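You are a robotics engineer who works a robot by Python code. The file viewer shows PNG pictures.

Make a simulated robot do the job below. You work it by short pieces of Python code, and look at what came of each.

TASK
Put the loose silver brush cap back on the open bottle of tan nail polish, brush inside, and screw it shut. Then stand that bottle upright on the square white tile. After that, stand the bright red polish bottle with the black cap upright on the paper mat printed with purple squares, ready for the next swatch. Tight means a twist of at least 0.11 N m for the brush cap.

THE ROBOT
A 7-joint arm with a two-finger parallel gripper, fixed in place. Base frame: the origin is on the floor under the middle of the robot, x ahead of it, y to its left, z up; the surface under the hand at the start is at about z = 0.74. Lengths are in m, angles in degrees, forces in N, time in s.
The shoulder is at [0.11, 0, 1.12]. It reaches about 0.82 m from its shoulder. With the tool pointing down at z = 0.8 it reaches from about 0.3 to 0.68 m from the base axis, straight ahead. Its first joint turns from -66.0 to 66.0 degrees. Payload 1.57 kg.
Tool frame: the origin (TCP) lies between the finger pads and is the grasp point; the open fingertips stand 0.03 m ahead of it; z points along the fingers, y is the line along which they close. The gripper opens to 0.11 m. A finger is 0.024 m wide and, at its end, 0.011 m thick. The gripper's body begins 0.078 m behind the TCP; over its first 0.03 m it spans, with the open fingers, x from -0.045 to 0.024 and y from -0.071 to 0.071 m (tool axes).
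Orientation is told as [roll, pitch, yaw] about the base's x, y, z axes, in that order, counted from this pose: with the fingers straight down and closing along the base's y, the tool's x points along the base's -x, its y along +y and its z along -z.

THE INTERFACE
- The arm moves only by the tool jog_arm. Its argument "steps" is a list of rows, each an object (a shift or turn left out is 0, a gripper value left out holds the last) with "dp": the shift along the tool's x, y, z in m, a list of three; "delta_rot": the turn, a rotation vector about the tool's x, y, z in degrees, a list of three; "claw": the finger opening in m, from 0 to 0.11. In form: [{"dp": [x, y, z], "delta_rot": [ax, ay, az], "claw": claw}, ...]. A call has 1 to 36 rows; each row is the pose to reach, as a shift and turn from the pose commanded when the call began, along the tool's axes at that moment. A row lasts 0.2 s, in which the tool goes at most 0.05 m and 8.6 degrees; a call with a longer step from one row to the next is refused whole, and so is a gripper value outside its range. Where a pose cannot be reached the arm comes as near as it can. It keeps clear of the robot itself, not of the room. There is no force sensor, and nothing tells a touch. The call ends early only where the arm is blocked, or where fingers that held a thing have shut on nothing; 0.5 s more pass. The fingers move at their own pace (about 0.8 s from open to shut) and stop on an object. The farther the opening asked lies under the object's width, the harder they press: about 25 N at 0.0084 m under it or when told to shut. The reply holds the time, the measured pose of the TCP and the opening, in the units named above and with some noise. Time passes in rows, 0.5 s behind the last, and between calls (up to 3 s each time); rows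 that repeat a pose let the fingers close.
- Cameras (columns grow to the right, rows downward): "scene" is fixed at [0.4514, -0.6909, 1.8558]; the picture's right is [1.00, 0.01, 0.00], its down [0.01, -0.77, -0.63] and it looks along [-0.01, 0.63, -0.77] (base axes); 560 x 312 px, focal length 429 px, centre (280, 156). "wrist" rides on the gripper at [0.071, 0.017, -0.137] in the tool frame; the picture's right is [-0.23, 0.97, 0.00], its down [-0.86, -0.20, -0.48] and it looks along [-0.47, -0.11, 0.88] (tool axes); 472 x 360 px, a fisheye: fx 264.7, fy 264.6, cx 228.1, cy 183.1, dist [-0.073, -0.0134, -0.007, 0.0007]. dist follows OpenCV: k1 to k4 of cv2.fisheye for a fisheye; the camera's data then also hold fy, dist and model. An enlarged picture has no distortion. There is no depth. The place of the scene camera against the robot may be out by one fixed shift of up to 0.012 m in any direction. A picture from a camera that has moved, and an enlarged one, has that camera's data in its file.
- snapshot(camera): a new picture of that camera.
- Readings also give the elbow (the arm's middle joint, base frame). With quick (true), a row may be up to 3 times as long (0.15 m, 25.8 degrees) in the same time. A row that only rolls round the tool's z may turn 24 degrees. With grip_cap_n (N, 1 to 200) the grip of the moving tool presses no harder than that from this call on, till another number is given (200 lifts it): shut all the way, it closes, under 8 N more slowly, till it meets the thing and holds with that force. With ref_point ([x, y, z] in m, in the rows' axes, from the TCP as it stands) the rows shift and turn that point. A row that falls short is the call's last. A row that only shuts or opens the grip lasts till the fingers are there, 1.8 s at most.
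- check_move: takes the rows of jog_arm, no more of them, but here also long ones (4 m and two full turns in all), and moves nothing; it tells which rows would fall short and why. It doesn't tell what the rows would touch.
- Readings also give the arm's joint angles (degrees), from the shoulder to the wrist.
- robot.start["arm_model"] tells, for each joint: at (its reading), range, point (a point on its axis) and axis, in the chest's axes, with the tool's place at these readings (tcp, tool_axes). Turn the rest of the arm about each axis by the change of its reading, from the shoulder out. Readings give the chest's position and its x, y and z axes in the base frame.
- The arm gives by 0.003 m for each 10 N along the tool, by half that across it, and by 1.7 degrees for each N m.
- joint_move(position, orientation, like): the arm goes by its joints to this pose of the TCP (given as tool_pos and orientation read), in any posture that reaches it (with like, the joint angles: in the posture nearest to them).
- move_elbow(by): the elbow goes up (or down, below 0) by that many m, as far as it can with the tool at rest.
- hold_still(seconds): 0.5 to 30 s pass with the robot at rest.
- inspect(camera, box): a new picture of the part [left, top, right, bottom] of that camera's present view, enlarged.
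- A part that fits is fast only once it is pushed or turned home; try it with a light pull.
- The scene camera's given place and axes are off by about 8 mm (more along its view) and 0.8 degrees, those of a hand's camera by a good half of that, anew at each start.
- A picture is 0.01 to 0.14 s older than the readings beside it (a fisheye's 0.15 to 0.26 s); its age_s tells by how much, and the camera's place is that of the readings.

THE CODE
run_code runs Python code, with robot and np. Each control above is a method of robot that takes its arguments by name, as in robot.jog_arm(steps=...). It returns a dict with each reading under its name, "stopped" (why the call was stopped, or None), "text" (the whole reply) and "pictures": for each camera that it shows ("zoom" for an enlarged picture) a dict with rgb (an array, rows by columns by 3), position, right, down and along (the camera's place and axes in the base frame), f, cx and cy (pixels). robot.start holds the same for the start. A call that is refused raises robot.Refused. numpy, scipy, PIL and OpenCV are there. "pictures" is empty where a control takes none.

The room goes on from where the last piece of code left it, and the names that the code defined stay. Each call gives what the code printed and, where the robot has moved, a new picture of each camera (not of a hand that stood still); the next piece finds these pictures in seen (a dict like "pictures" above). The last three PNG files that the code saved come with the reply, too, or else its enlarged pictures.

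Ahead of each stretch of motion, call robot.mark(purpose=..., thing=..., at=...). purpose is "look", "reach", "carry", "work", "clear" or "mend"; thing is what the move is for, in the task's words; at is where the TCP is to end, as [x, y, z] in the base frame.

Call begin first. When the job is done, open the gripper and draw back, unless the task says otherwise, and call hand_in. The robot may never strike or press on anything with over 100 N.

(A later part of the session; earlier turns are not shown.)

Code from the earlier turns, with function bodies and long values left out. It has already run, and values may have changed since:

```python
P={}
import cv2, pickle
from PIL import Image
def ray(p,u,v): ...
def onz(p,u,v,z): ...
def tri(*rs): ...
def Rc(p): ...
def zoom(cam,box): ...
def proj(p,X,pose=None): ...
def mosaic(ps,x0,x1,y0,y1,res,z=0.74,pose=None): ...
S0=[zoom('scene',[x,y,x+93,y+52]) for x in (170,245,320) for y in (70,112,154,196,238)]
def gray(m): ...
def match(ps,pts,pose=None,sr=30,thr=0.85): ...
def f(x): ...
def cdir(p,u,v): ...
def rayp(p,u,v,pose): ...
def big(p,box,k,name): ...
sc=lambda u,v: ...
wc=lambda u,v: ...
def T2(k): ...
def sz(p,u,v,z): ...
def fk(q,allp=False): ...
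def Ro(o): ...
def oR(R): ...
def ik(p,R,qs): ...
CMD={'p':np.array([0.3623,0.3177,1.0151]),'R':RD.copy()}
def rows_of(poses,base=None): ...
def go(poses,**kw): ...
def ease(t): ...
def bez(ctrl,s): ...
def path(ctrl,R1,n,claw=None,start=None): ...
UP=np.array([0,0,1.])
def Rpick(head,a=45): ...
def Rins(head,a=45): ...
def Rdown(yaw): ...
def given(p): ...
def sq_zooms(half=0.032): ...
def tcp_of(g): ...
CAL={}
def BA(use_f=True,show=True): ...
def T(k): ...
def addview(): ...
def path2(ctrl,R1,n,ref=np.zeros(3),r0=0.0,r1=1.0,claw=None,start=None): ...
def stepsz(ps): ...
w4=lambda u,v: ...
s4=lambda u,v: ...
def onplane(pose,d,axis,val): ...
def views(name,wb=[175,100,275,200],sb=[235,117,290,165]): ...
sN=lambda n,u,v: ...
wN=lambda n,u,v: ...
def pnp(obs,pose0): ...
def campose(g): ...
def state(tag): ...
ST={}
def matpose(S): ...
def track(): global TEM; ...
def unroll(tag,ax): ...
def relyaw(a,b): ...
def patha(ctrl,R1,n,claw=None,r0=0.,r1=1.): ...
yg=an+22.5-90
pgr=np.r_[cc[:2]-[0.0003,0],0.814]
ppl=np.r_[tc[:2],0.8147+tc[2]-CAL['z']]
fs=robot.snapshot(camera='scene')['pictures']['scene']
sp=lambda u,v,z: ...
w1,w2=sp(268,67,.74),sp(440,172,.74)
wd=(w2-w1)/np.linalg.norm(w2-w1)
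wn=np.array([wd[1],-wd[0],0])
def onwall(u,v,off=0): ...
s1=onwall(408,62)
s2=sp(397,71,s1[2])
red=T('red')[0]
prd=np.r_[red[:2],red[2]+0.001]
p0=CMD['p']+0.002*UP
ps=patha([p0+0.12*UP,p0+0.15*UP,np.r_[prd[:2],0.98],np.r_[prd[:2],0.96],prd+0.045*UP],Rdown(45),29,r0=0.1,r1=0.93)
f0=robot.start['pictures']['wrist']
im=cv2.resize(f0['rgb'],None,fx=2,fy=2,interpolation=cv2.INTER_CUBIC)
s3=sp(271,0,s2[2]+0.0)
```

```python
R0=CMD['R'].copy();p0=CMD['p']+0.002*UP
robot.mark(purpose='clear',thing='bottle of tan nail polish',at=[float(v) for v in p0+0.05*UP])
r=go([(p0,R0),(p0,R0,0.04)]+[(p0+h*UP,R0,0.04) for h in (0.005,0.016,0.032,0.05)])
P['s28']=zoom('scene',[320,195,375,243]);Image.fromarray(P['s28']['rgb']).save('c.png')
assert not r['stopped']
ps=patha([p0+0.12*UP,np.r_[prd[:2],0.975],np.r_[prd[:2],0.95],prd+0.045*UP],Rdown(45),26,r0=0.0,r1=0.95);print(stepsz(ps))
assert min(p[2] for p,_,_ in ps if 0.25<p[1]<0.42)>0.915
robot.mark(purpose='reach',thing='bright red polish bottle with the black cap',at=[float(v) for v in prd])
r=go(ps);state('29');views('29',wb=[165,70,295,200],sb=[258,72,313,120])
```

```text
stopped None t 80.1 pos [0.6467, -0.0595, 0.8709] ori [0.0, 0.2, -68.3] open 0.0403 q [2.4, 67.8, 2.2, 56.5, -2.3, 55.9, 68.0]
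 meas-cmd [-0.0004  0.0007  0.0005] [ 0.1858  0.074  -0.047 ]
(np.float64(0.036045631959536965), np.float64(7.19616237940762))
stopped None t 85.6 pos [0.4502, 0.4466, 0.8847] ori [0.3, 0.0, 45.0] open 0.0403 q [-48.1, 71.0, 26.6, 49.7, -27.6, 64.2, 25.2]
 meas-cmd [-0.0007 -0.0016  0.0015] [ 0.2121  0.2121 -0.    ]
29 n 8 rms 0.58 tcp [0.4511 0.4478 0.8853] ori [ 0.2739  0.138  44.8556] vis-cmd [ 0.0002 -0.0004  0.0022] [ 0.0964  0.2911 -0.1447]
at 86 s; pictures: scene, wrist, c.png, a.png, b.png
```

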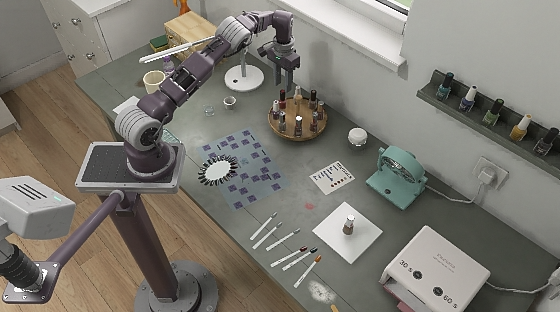

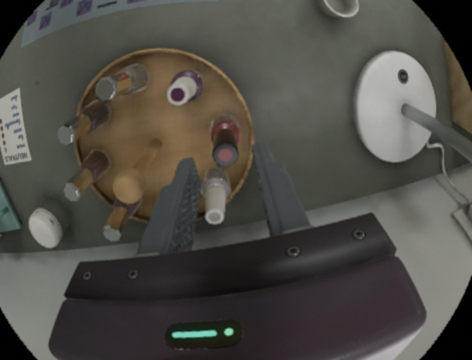

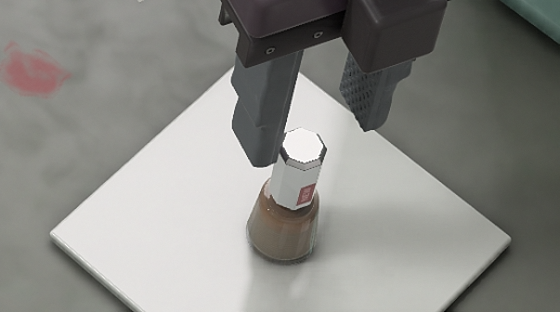

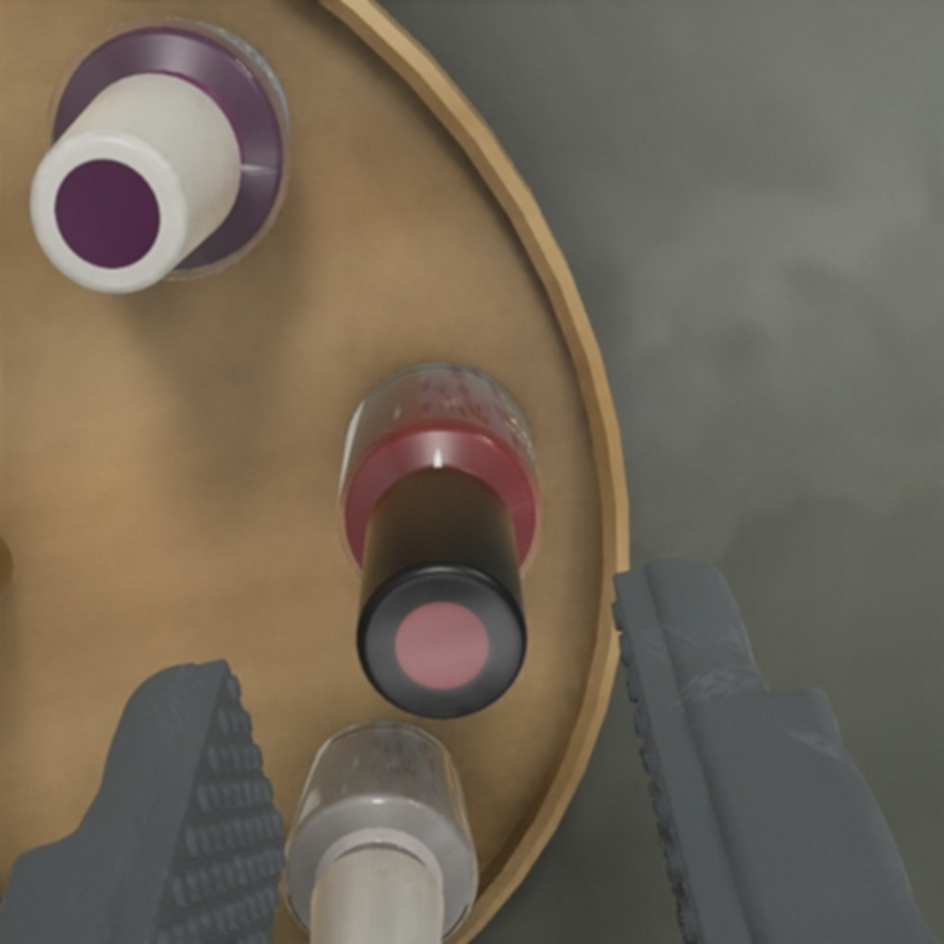

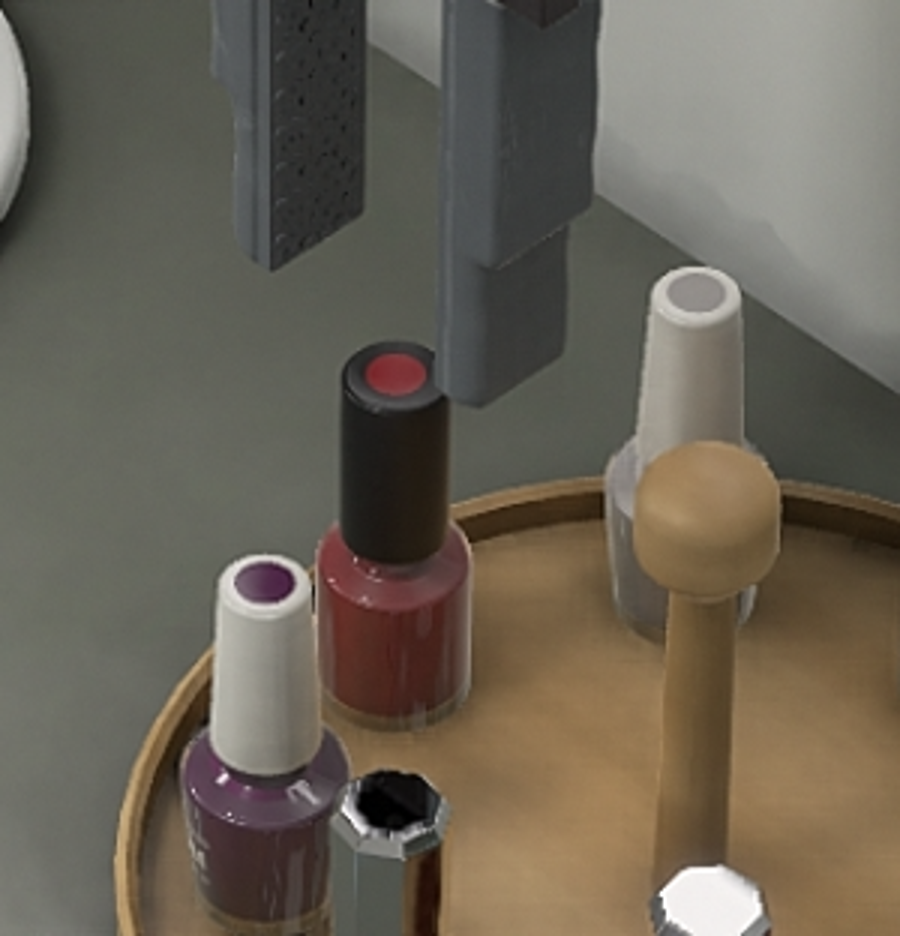

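```python
c=ST['29']['c'];p,R=ST['29']['t']
cc,e=tri((c[0],c[1]@wN('29',442,645)),(CAL['pS'][0],CAL['pS'][1]@sN('29',395,374)));print(cc,e,cc-p)
off=onplane(c,wN('29',442,645),2,cc[2])-p;print(off)
assert np.abs(off[:2]).max()<0.004
prd=np.r_[CMD['p'][:2]+off[:2],0.8365]
robot.mark(purpose='reach',thing='bright red polish bottle with the black cap',at=[float(v) for v in prd])
r=go(path([prd+0.025*UP,prd],Rdown(45),7)+[(prd,Rdown(45),0.0)],grip_cap_n=200);state('30')
assert 0.015<r['opening']<0.023 and not r['stopped']
pm=np.array([0.365,0.185,0.8365-(0.7596-CAL['z'])])
robot.mark(purpose='carry',thing='bright red polish bottle with the black cap',at=[float(v) for v in pm])
r=go([(prd+h*UP,Rdown(45),0.0) for h in (0.003,0.010,0.022)]);views('31',wb=[165,90,295,220],sb=[258,72,313,120])
```

```text
[0.4505 0.4478 0.8377] [0.0, 0.0] [-0.0005 -0.     -0.0477]
[-0.0006 -0.     -0.0477]
stopped None t 88.1 pos [0.4501, 0.4481, 0.8391] ori [0.3, 0.0, 45.0] open 0.0193 q [-48.7, 76.3, 25.5, 48.3, -28.5, 60.1, 25.3]
 meas-cmd [-0.0002 -0.0001  0.0026] [ 0.2121  0.2121 -0.    ]
30 n 7 rms 0.58 tcp [0.4507 0.4483 0.8375] ori [ 0.235   0.1782 44.8776] vis-cmd [0.0004 0.0002 0.001 ] [ 0.0404  0.2921 -0.1228]
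stopped None t 89.2 pos [0.4505, 0.4467, 0.8607] ori [0.3, 0.1, 45.0] open 0.0193 q [-48.4, 73.5, 25.7, 49.5, -27.8, 61.7, 25.2]
 meas-cmd [ 0.0002 -0.0015  0.0022] [ 0.1414  0.2828 -0.0003]
at 89 s; pictures: scene, wrist, a.png, b.png
```

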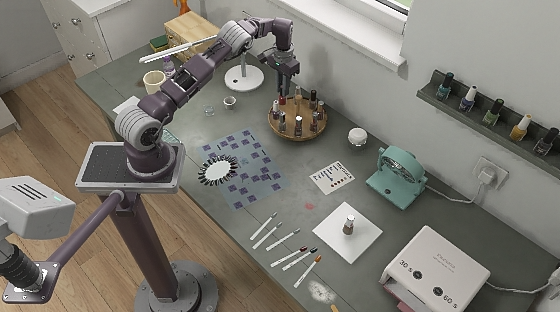

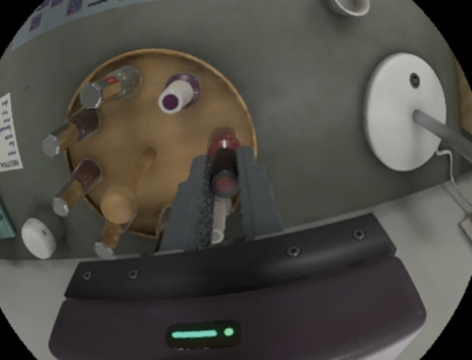

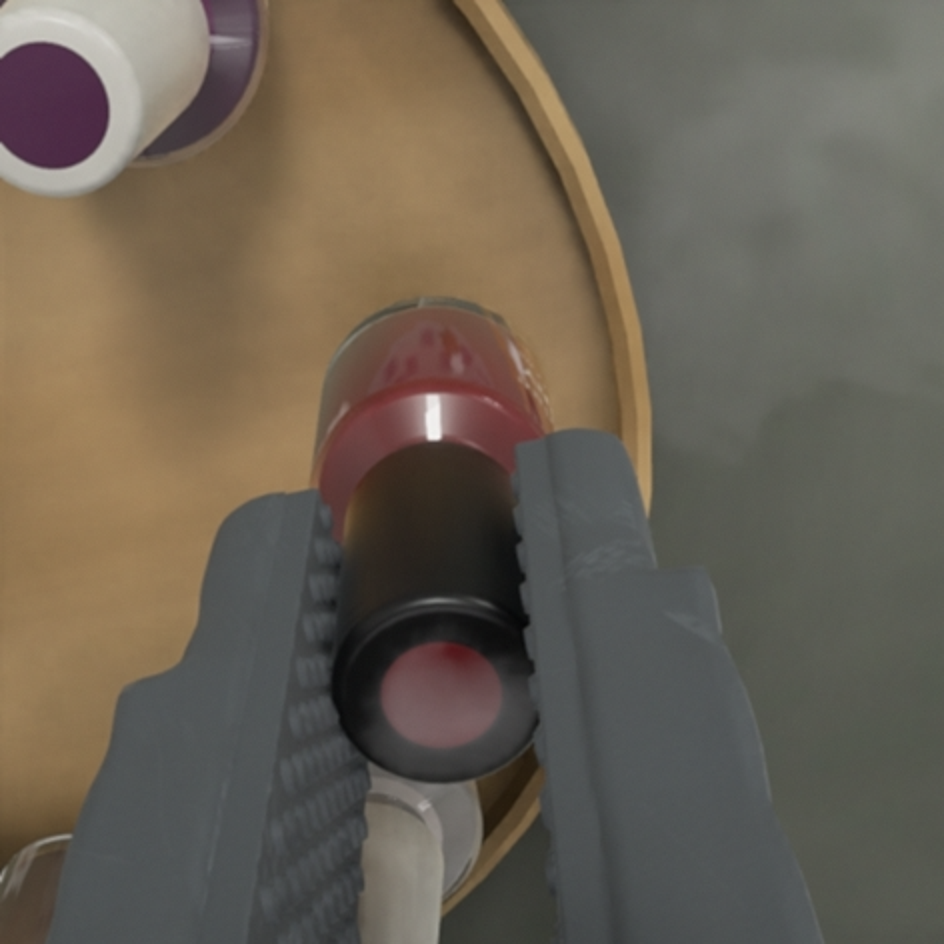

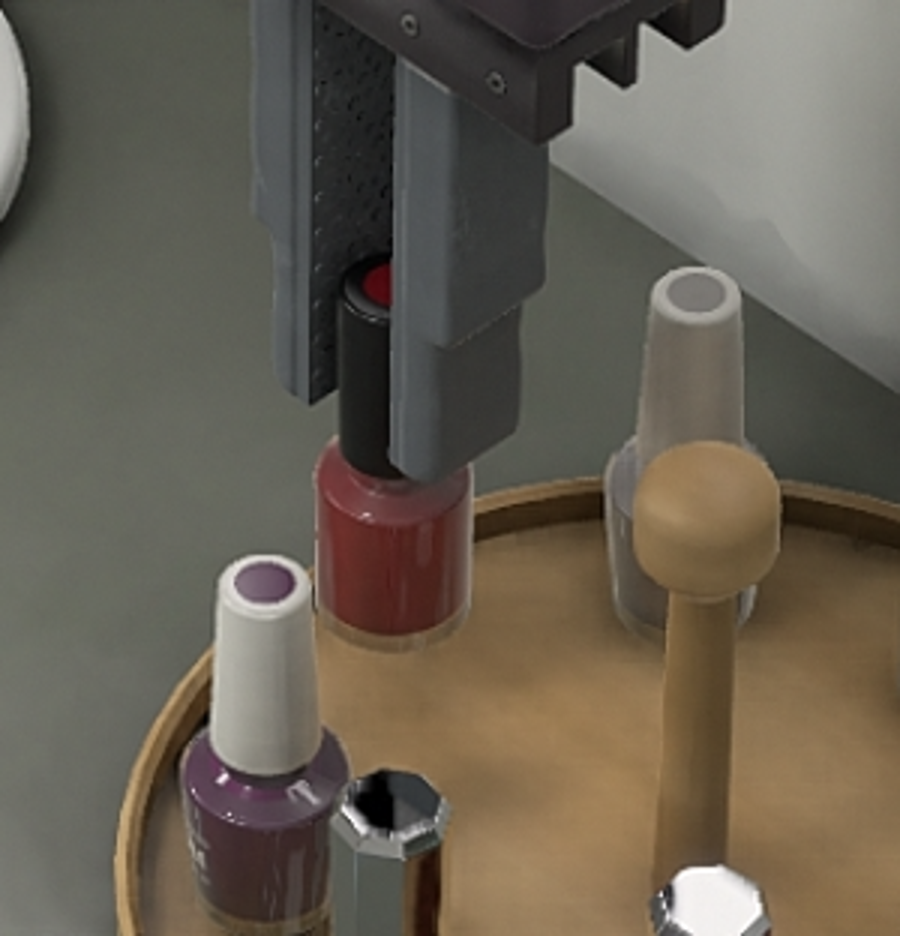

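```python
ps=patha([np.r_[prd[:2],0.97],np.r_[prd[:2]+[-0.03,0],0.985],np.r_[pm[:2],0.97],np.r_[pm[:2],0.90],pm-0.0012*UP],Rdown(45),22);print(stepsz(ps))
for p,_,_ in ps:
    d=min(np.linalg.norm(p[:2]-T(k)[0][:2]) for k in ('white','cream'))
    if d<0.045: print(p,round(d,3),'base clearance',round(p[2]-0.078-0.837,3));assert p[2]-0.078-0.837>0.015
ck=robot.check_move(steps=rows_of(ps))['text'];print(ck);assert 'every row' in ck
robot.mark(purpose='carry',thing='bright red polish bottle with the black cap',at=[float(v) for v in pm])
r=go(ps);state('32');views('32',wb=[165,90,295,220],sb=[228,132,283,180])
```

```text
(np.float64(0.03057346675010813), np.float64(0.0))
[0.4335 0.4209 0.9463] 0.029 base clearance 0.031
[0.4242 0.3976 0.9557] 0.006 base clearance 0.041
[0.4148 0.3707 0.9594] 0.026 base clearance 0.044
[0.4058 0.3421 0.9588] 0.045 base clearance 0.044
every row is in reach
stopped None t 93.8 pos [0.3644, 0.1848, 0.8166] ori [0.3, 0.0, 45.0] open 0.0188 q [-45.2, 53.1, -2.5, 131.6, -26.6, -5.2, 25.2]
 meas-cmd [-0.0006 -0.0002  0.0012] [ 0.2121  0.2121 -0.    ]
32 n 16 rms 0.47 tcp [0.3651 0.1847 0.8184] ori [ 0.2101  0.0179 44.878 ] vis-cmd [ 0.0001 -0.0003  0.003 ] [ 0.1361  0.1611 -0.122 ]
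at 96 s; pictures: scene, wrist, a.png, b.png
```

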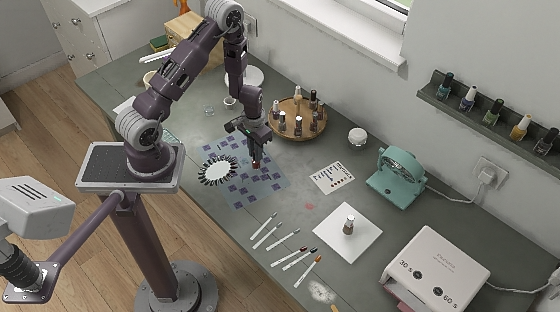

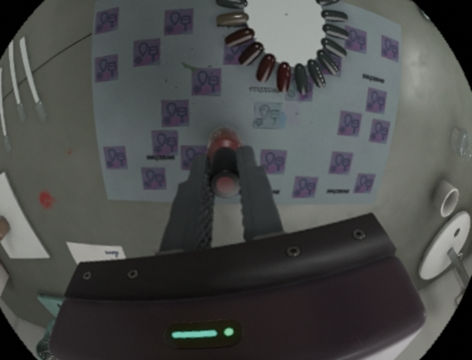

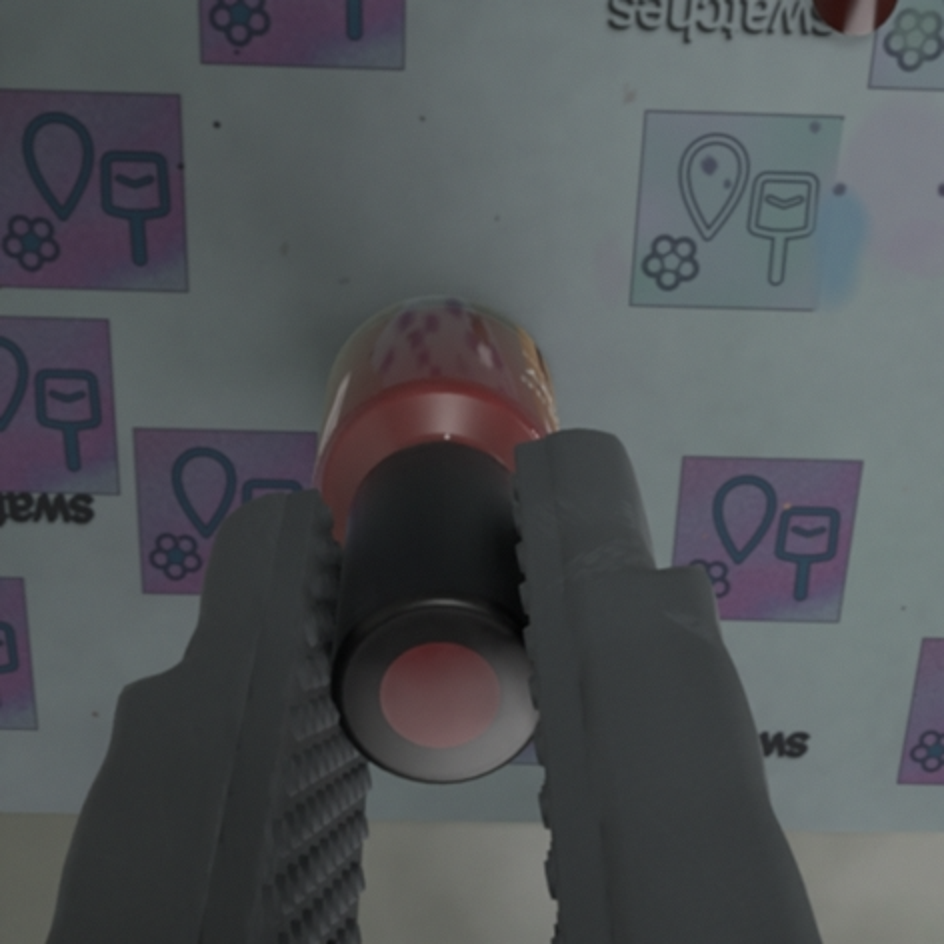

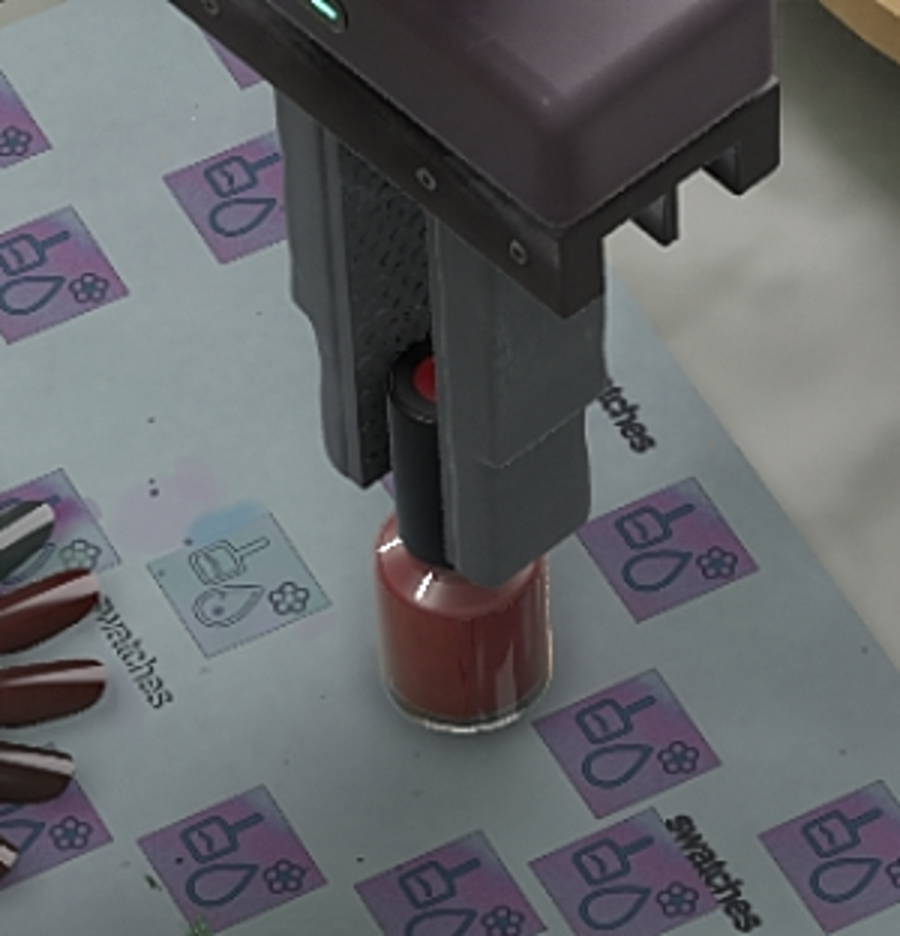

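```python
b=onplane(CAL['pS'],sN('32',468,737),1,0.185-0.0135);print('base',b,'mat',CAL['z'])
assert b[2]-CAL['z']<0.002
p0=CMD['p'].copy();R0=CMD['R'].copy()
robot.mark(purpose='clear',thing='bright red polish bottle with the black cap',at=[float(v) for v in p0+0.15*UP])
r=go([(p0,R0,0.045)]+path([p0+0.15*UP],R0,10,claw=(0.045,0.08)))
S2=[zoom('scene',[x,y,x+93,y+52]) for x in (170,245,320) for y in (70,112,154,196,238)]
matpose(S2)
a,_,_=mosaic(S0,0.12,0.82,-0.22,0.62,0.0012,CAL['z'],CAL['pS']);b,_,_=mosaic(S2,0.12,0.82,-0.22,0.62,0.0012,CAL['z'],CAL['pS'])
Image.fromarray(np.hstack([a,b])).save('c.png')
Image.fromarray(zoom('scene',[305,197,390,267])['rgb']).resize((1120,624),Image.BICUBIC).save('a.png')
Image.fromarray(zoom('scene',[215,135,295,195])['rgb']).resize((1120,624),Image.BICUBIC).save('b.png')
```

```text
base [0.3659 0.1715 0.7374] mat 0.739673154778807
stopped None t 99.2 pos [0.3663, 0.1849, 0.9674] ori [0.1, -0.3, 45.0] open 0.0802 q [-25.0, 26.5, 23.7, 130.4, -23.2, 26.7, 22.3]
 meas-cmd [ 0.0013 -0.0001  0.002 ] [ 0.2828 -0.1414  0.0003]
mat turn -5.87 centre shift [-0.0063  0.0079  0.    ] n 17
at 99 s; pictures: scene, wrist, c.png, a.png, b.png
```

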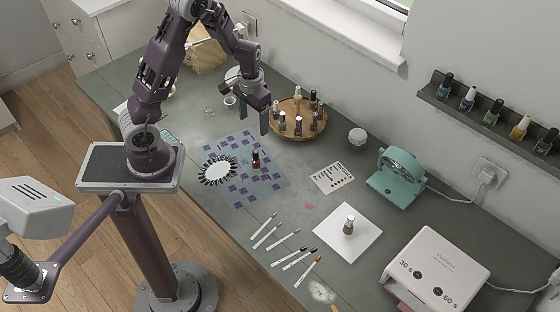

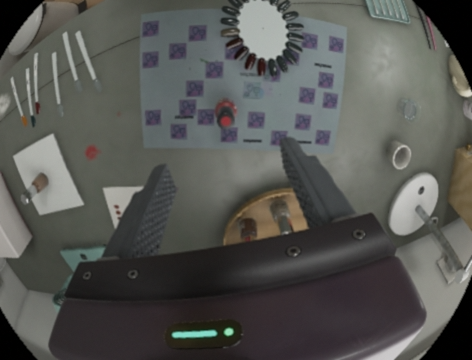

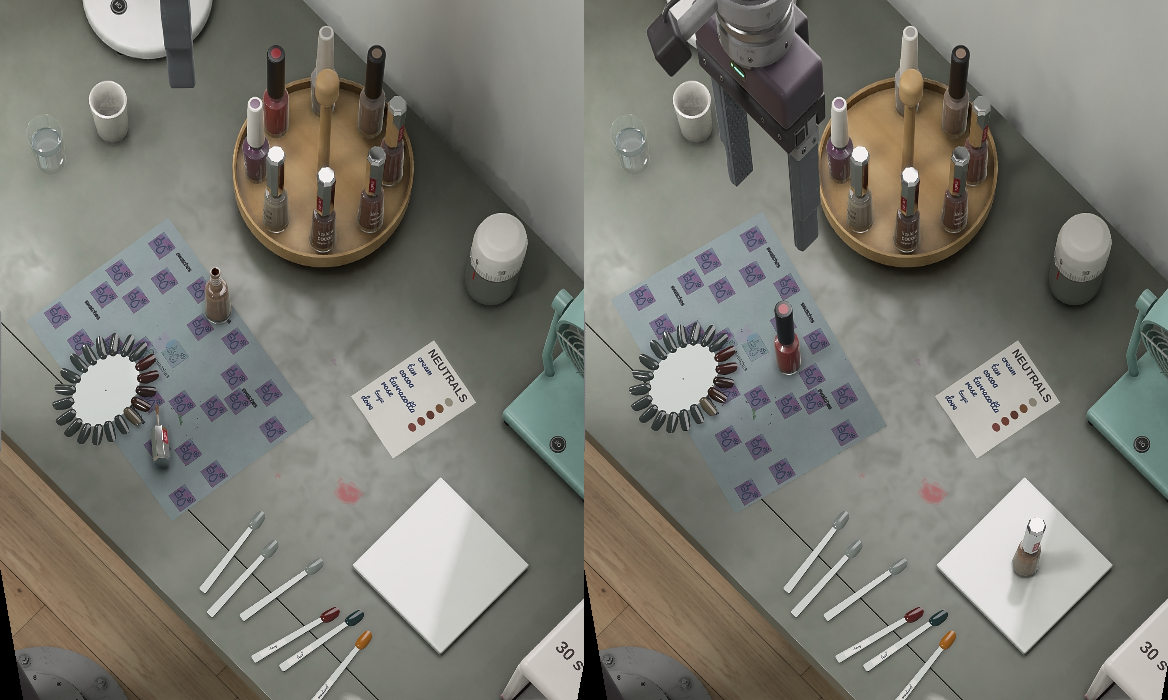

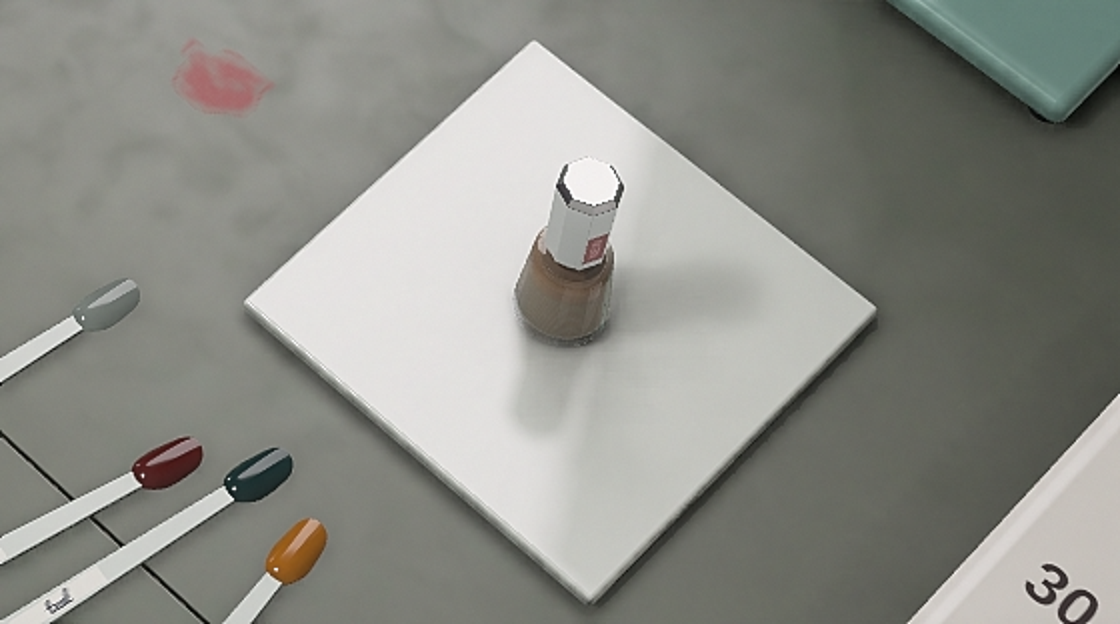

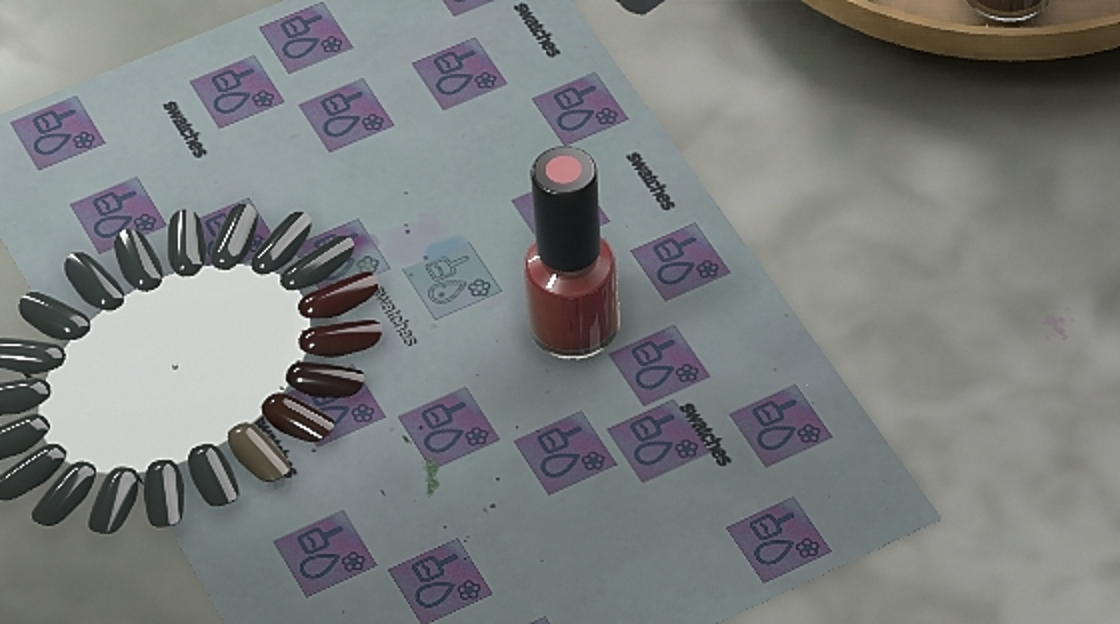

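Request:
hand_in()

```text
Handed in.
```

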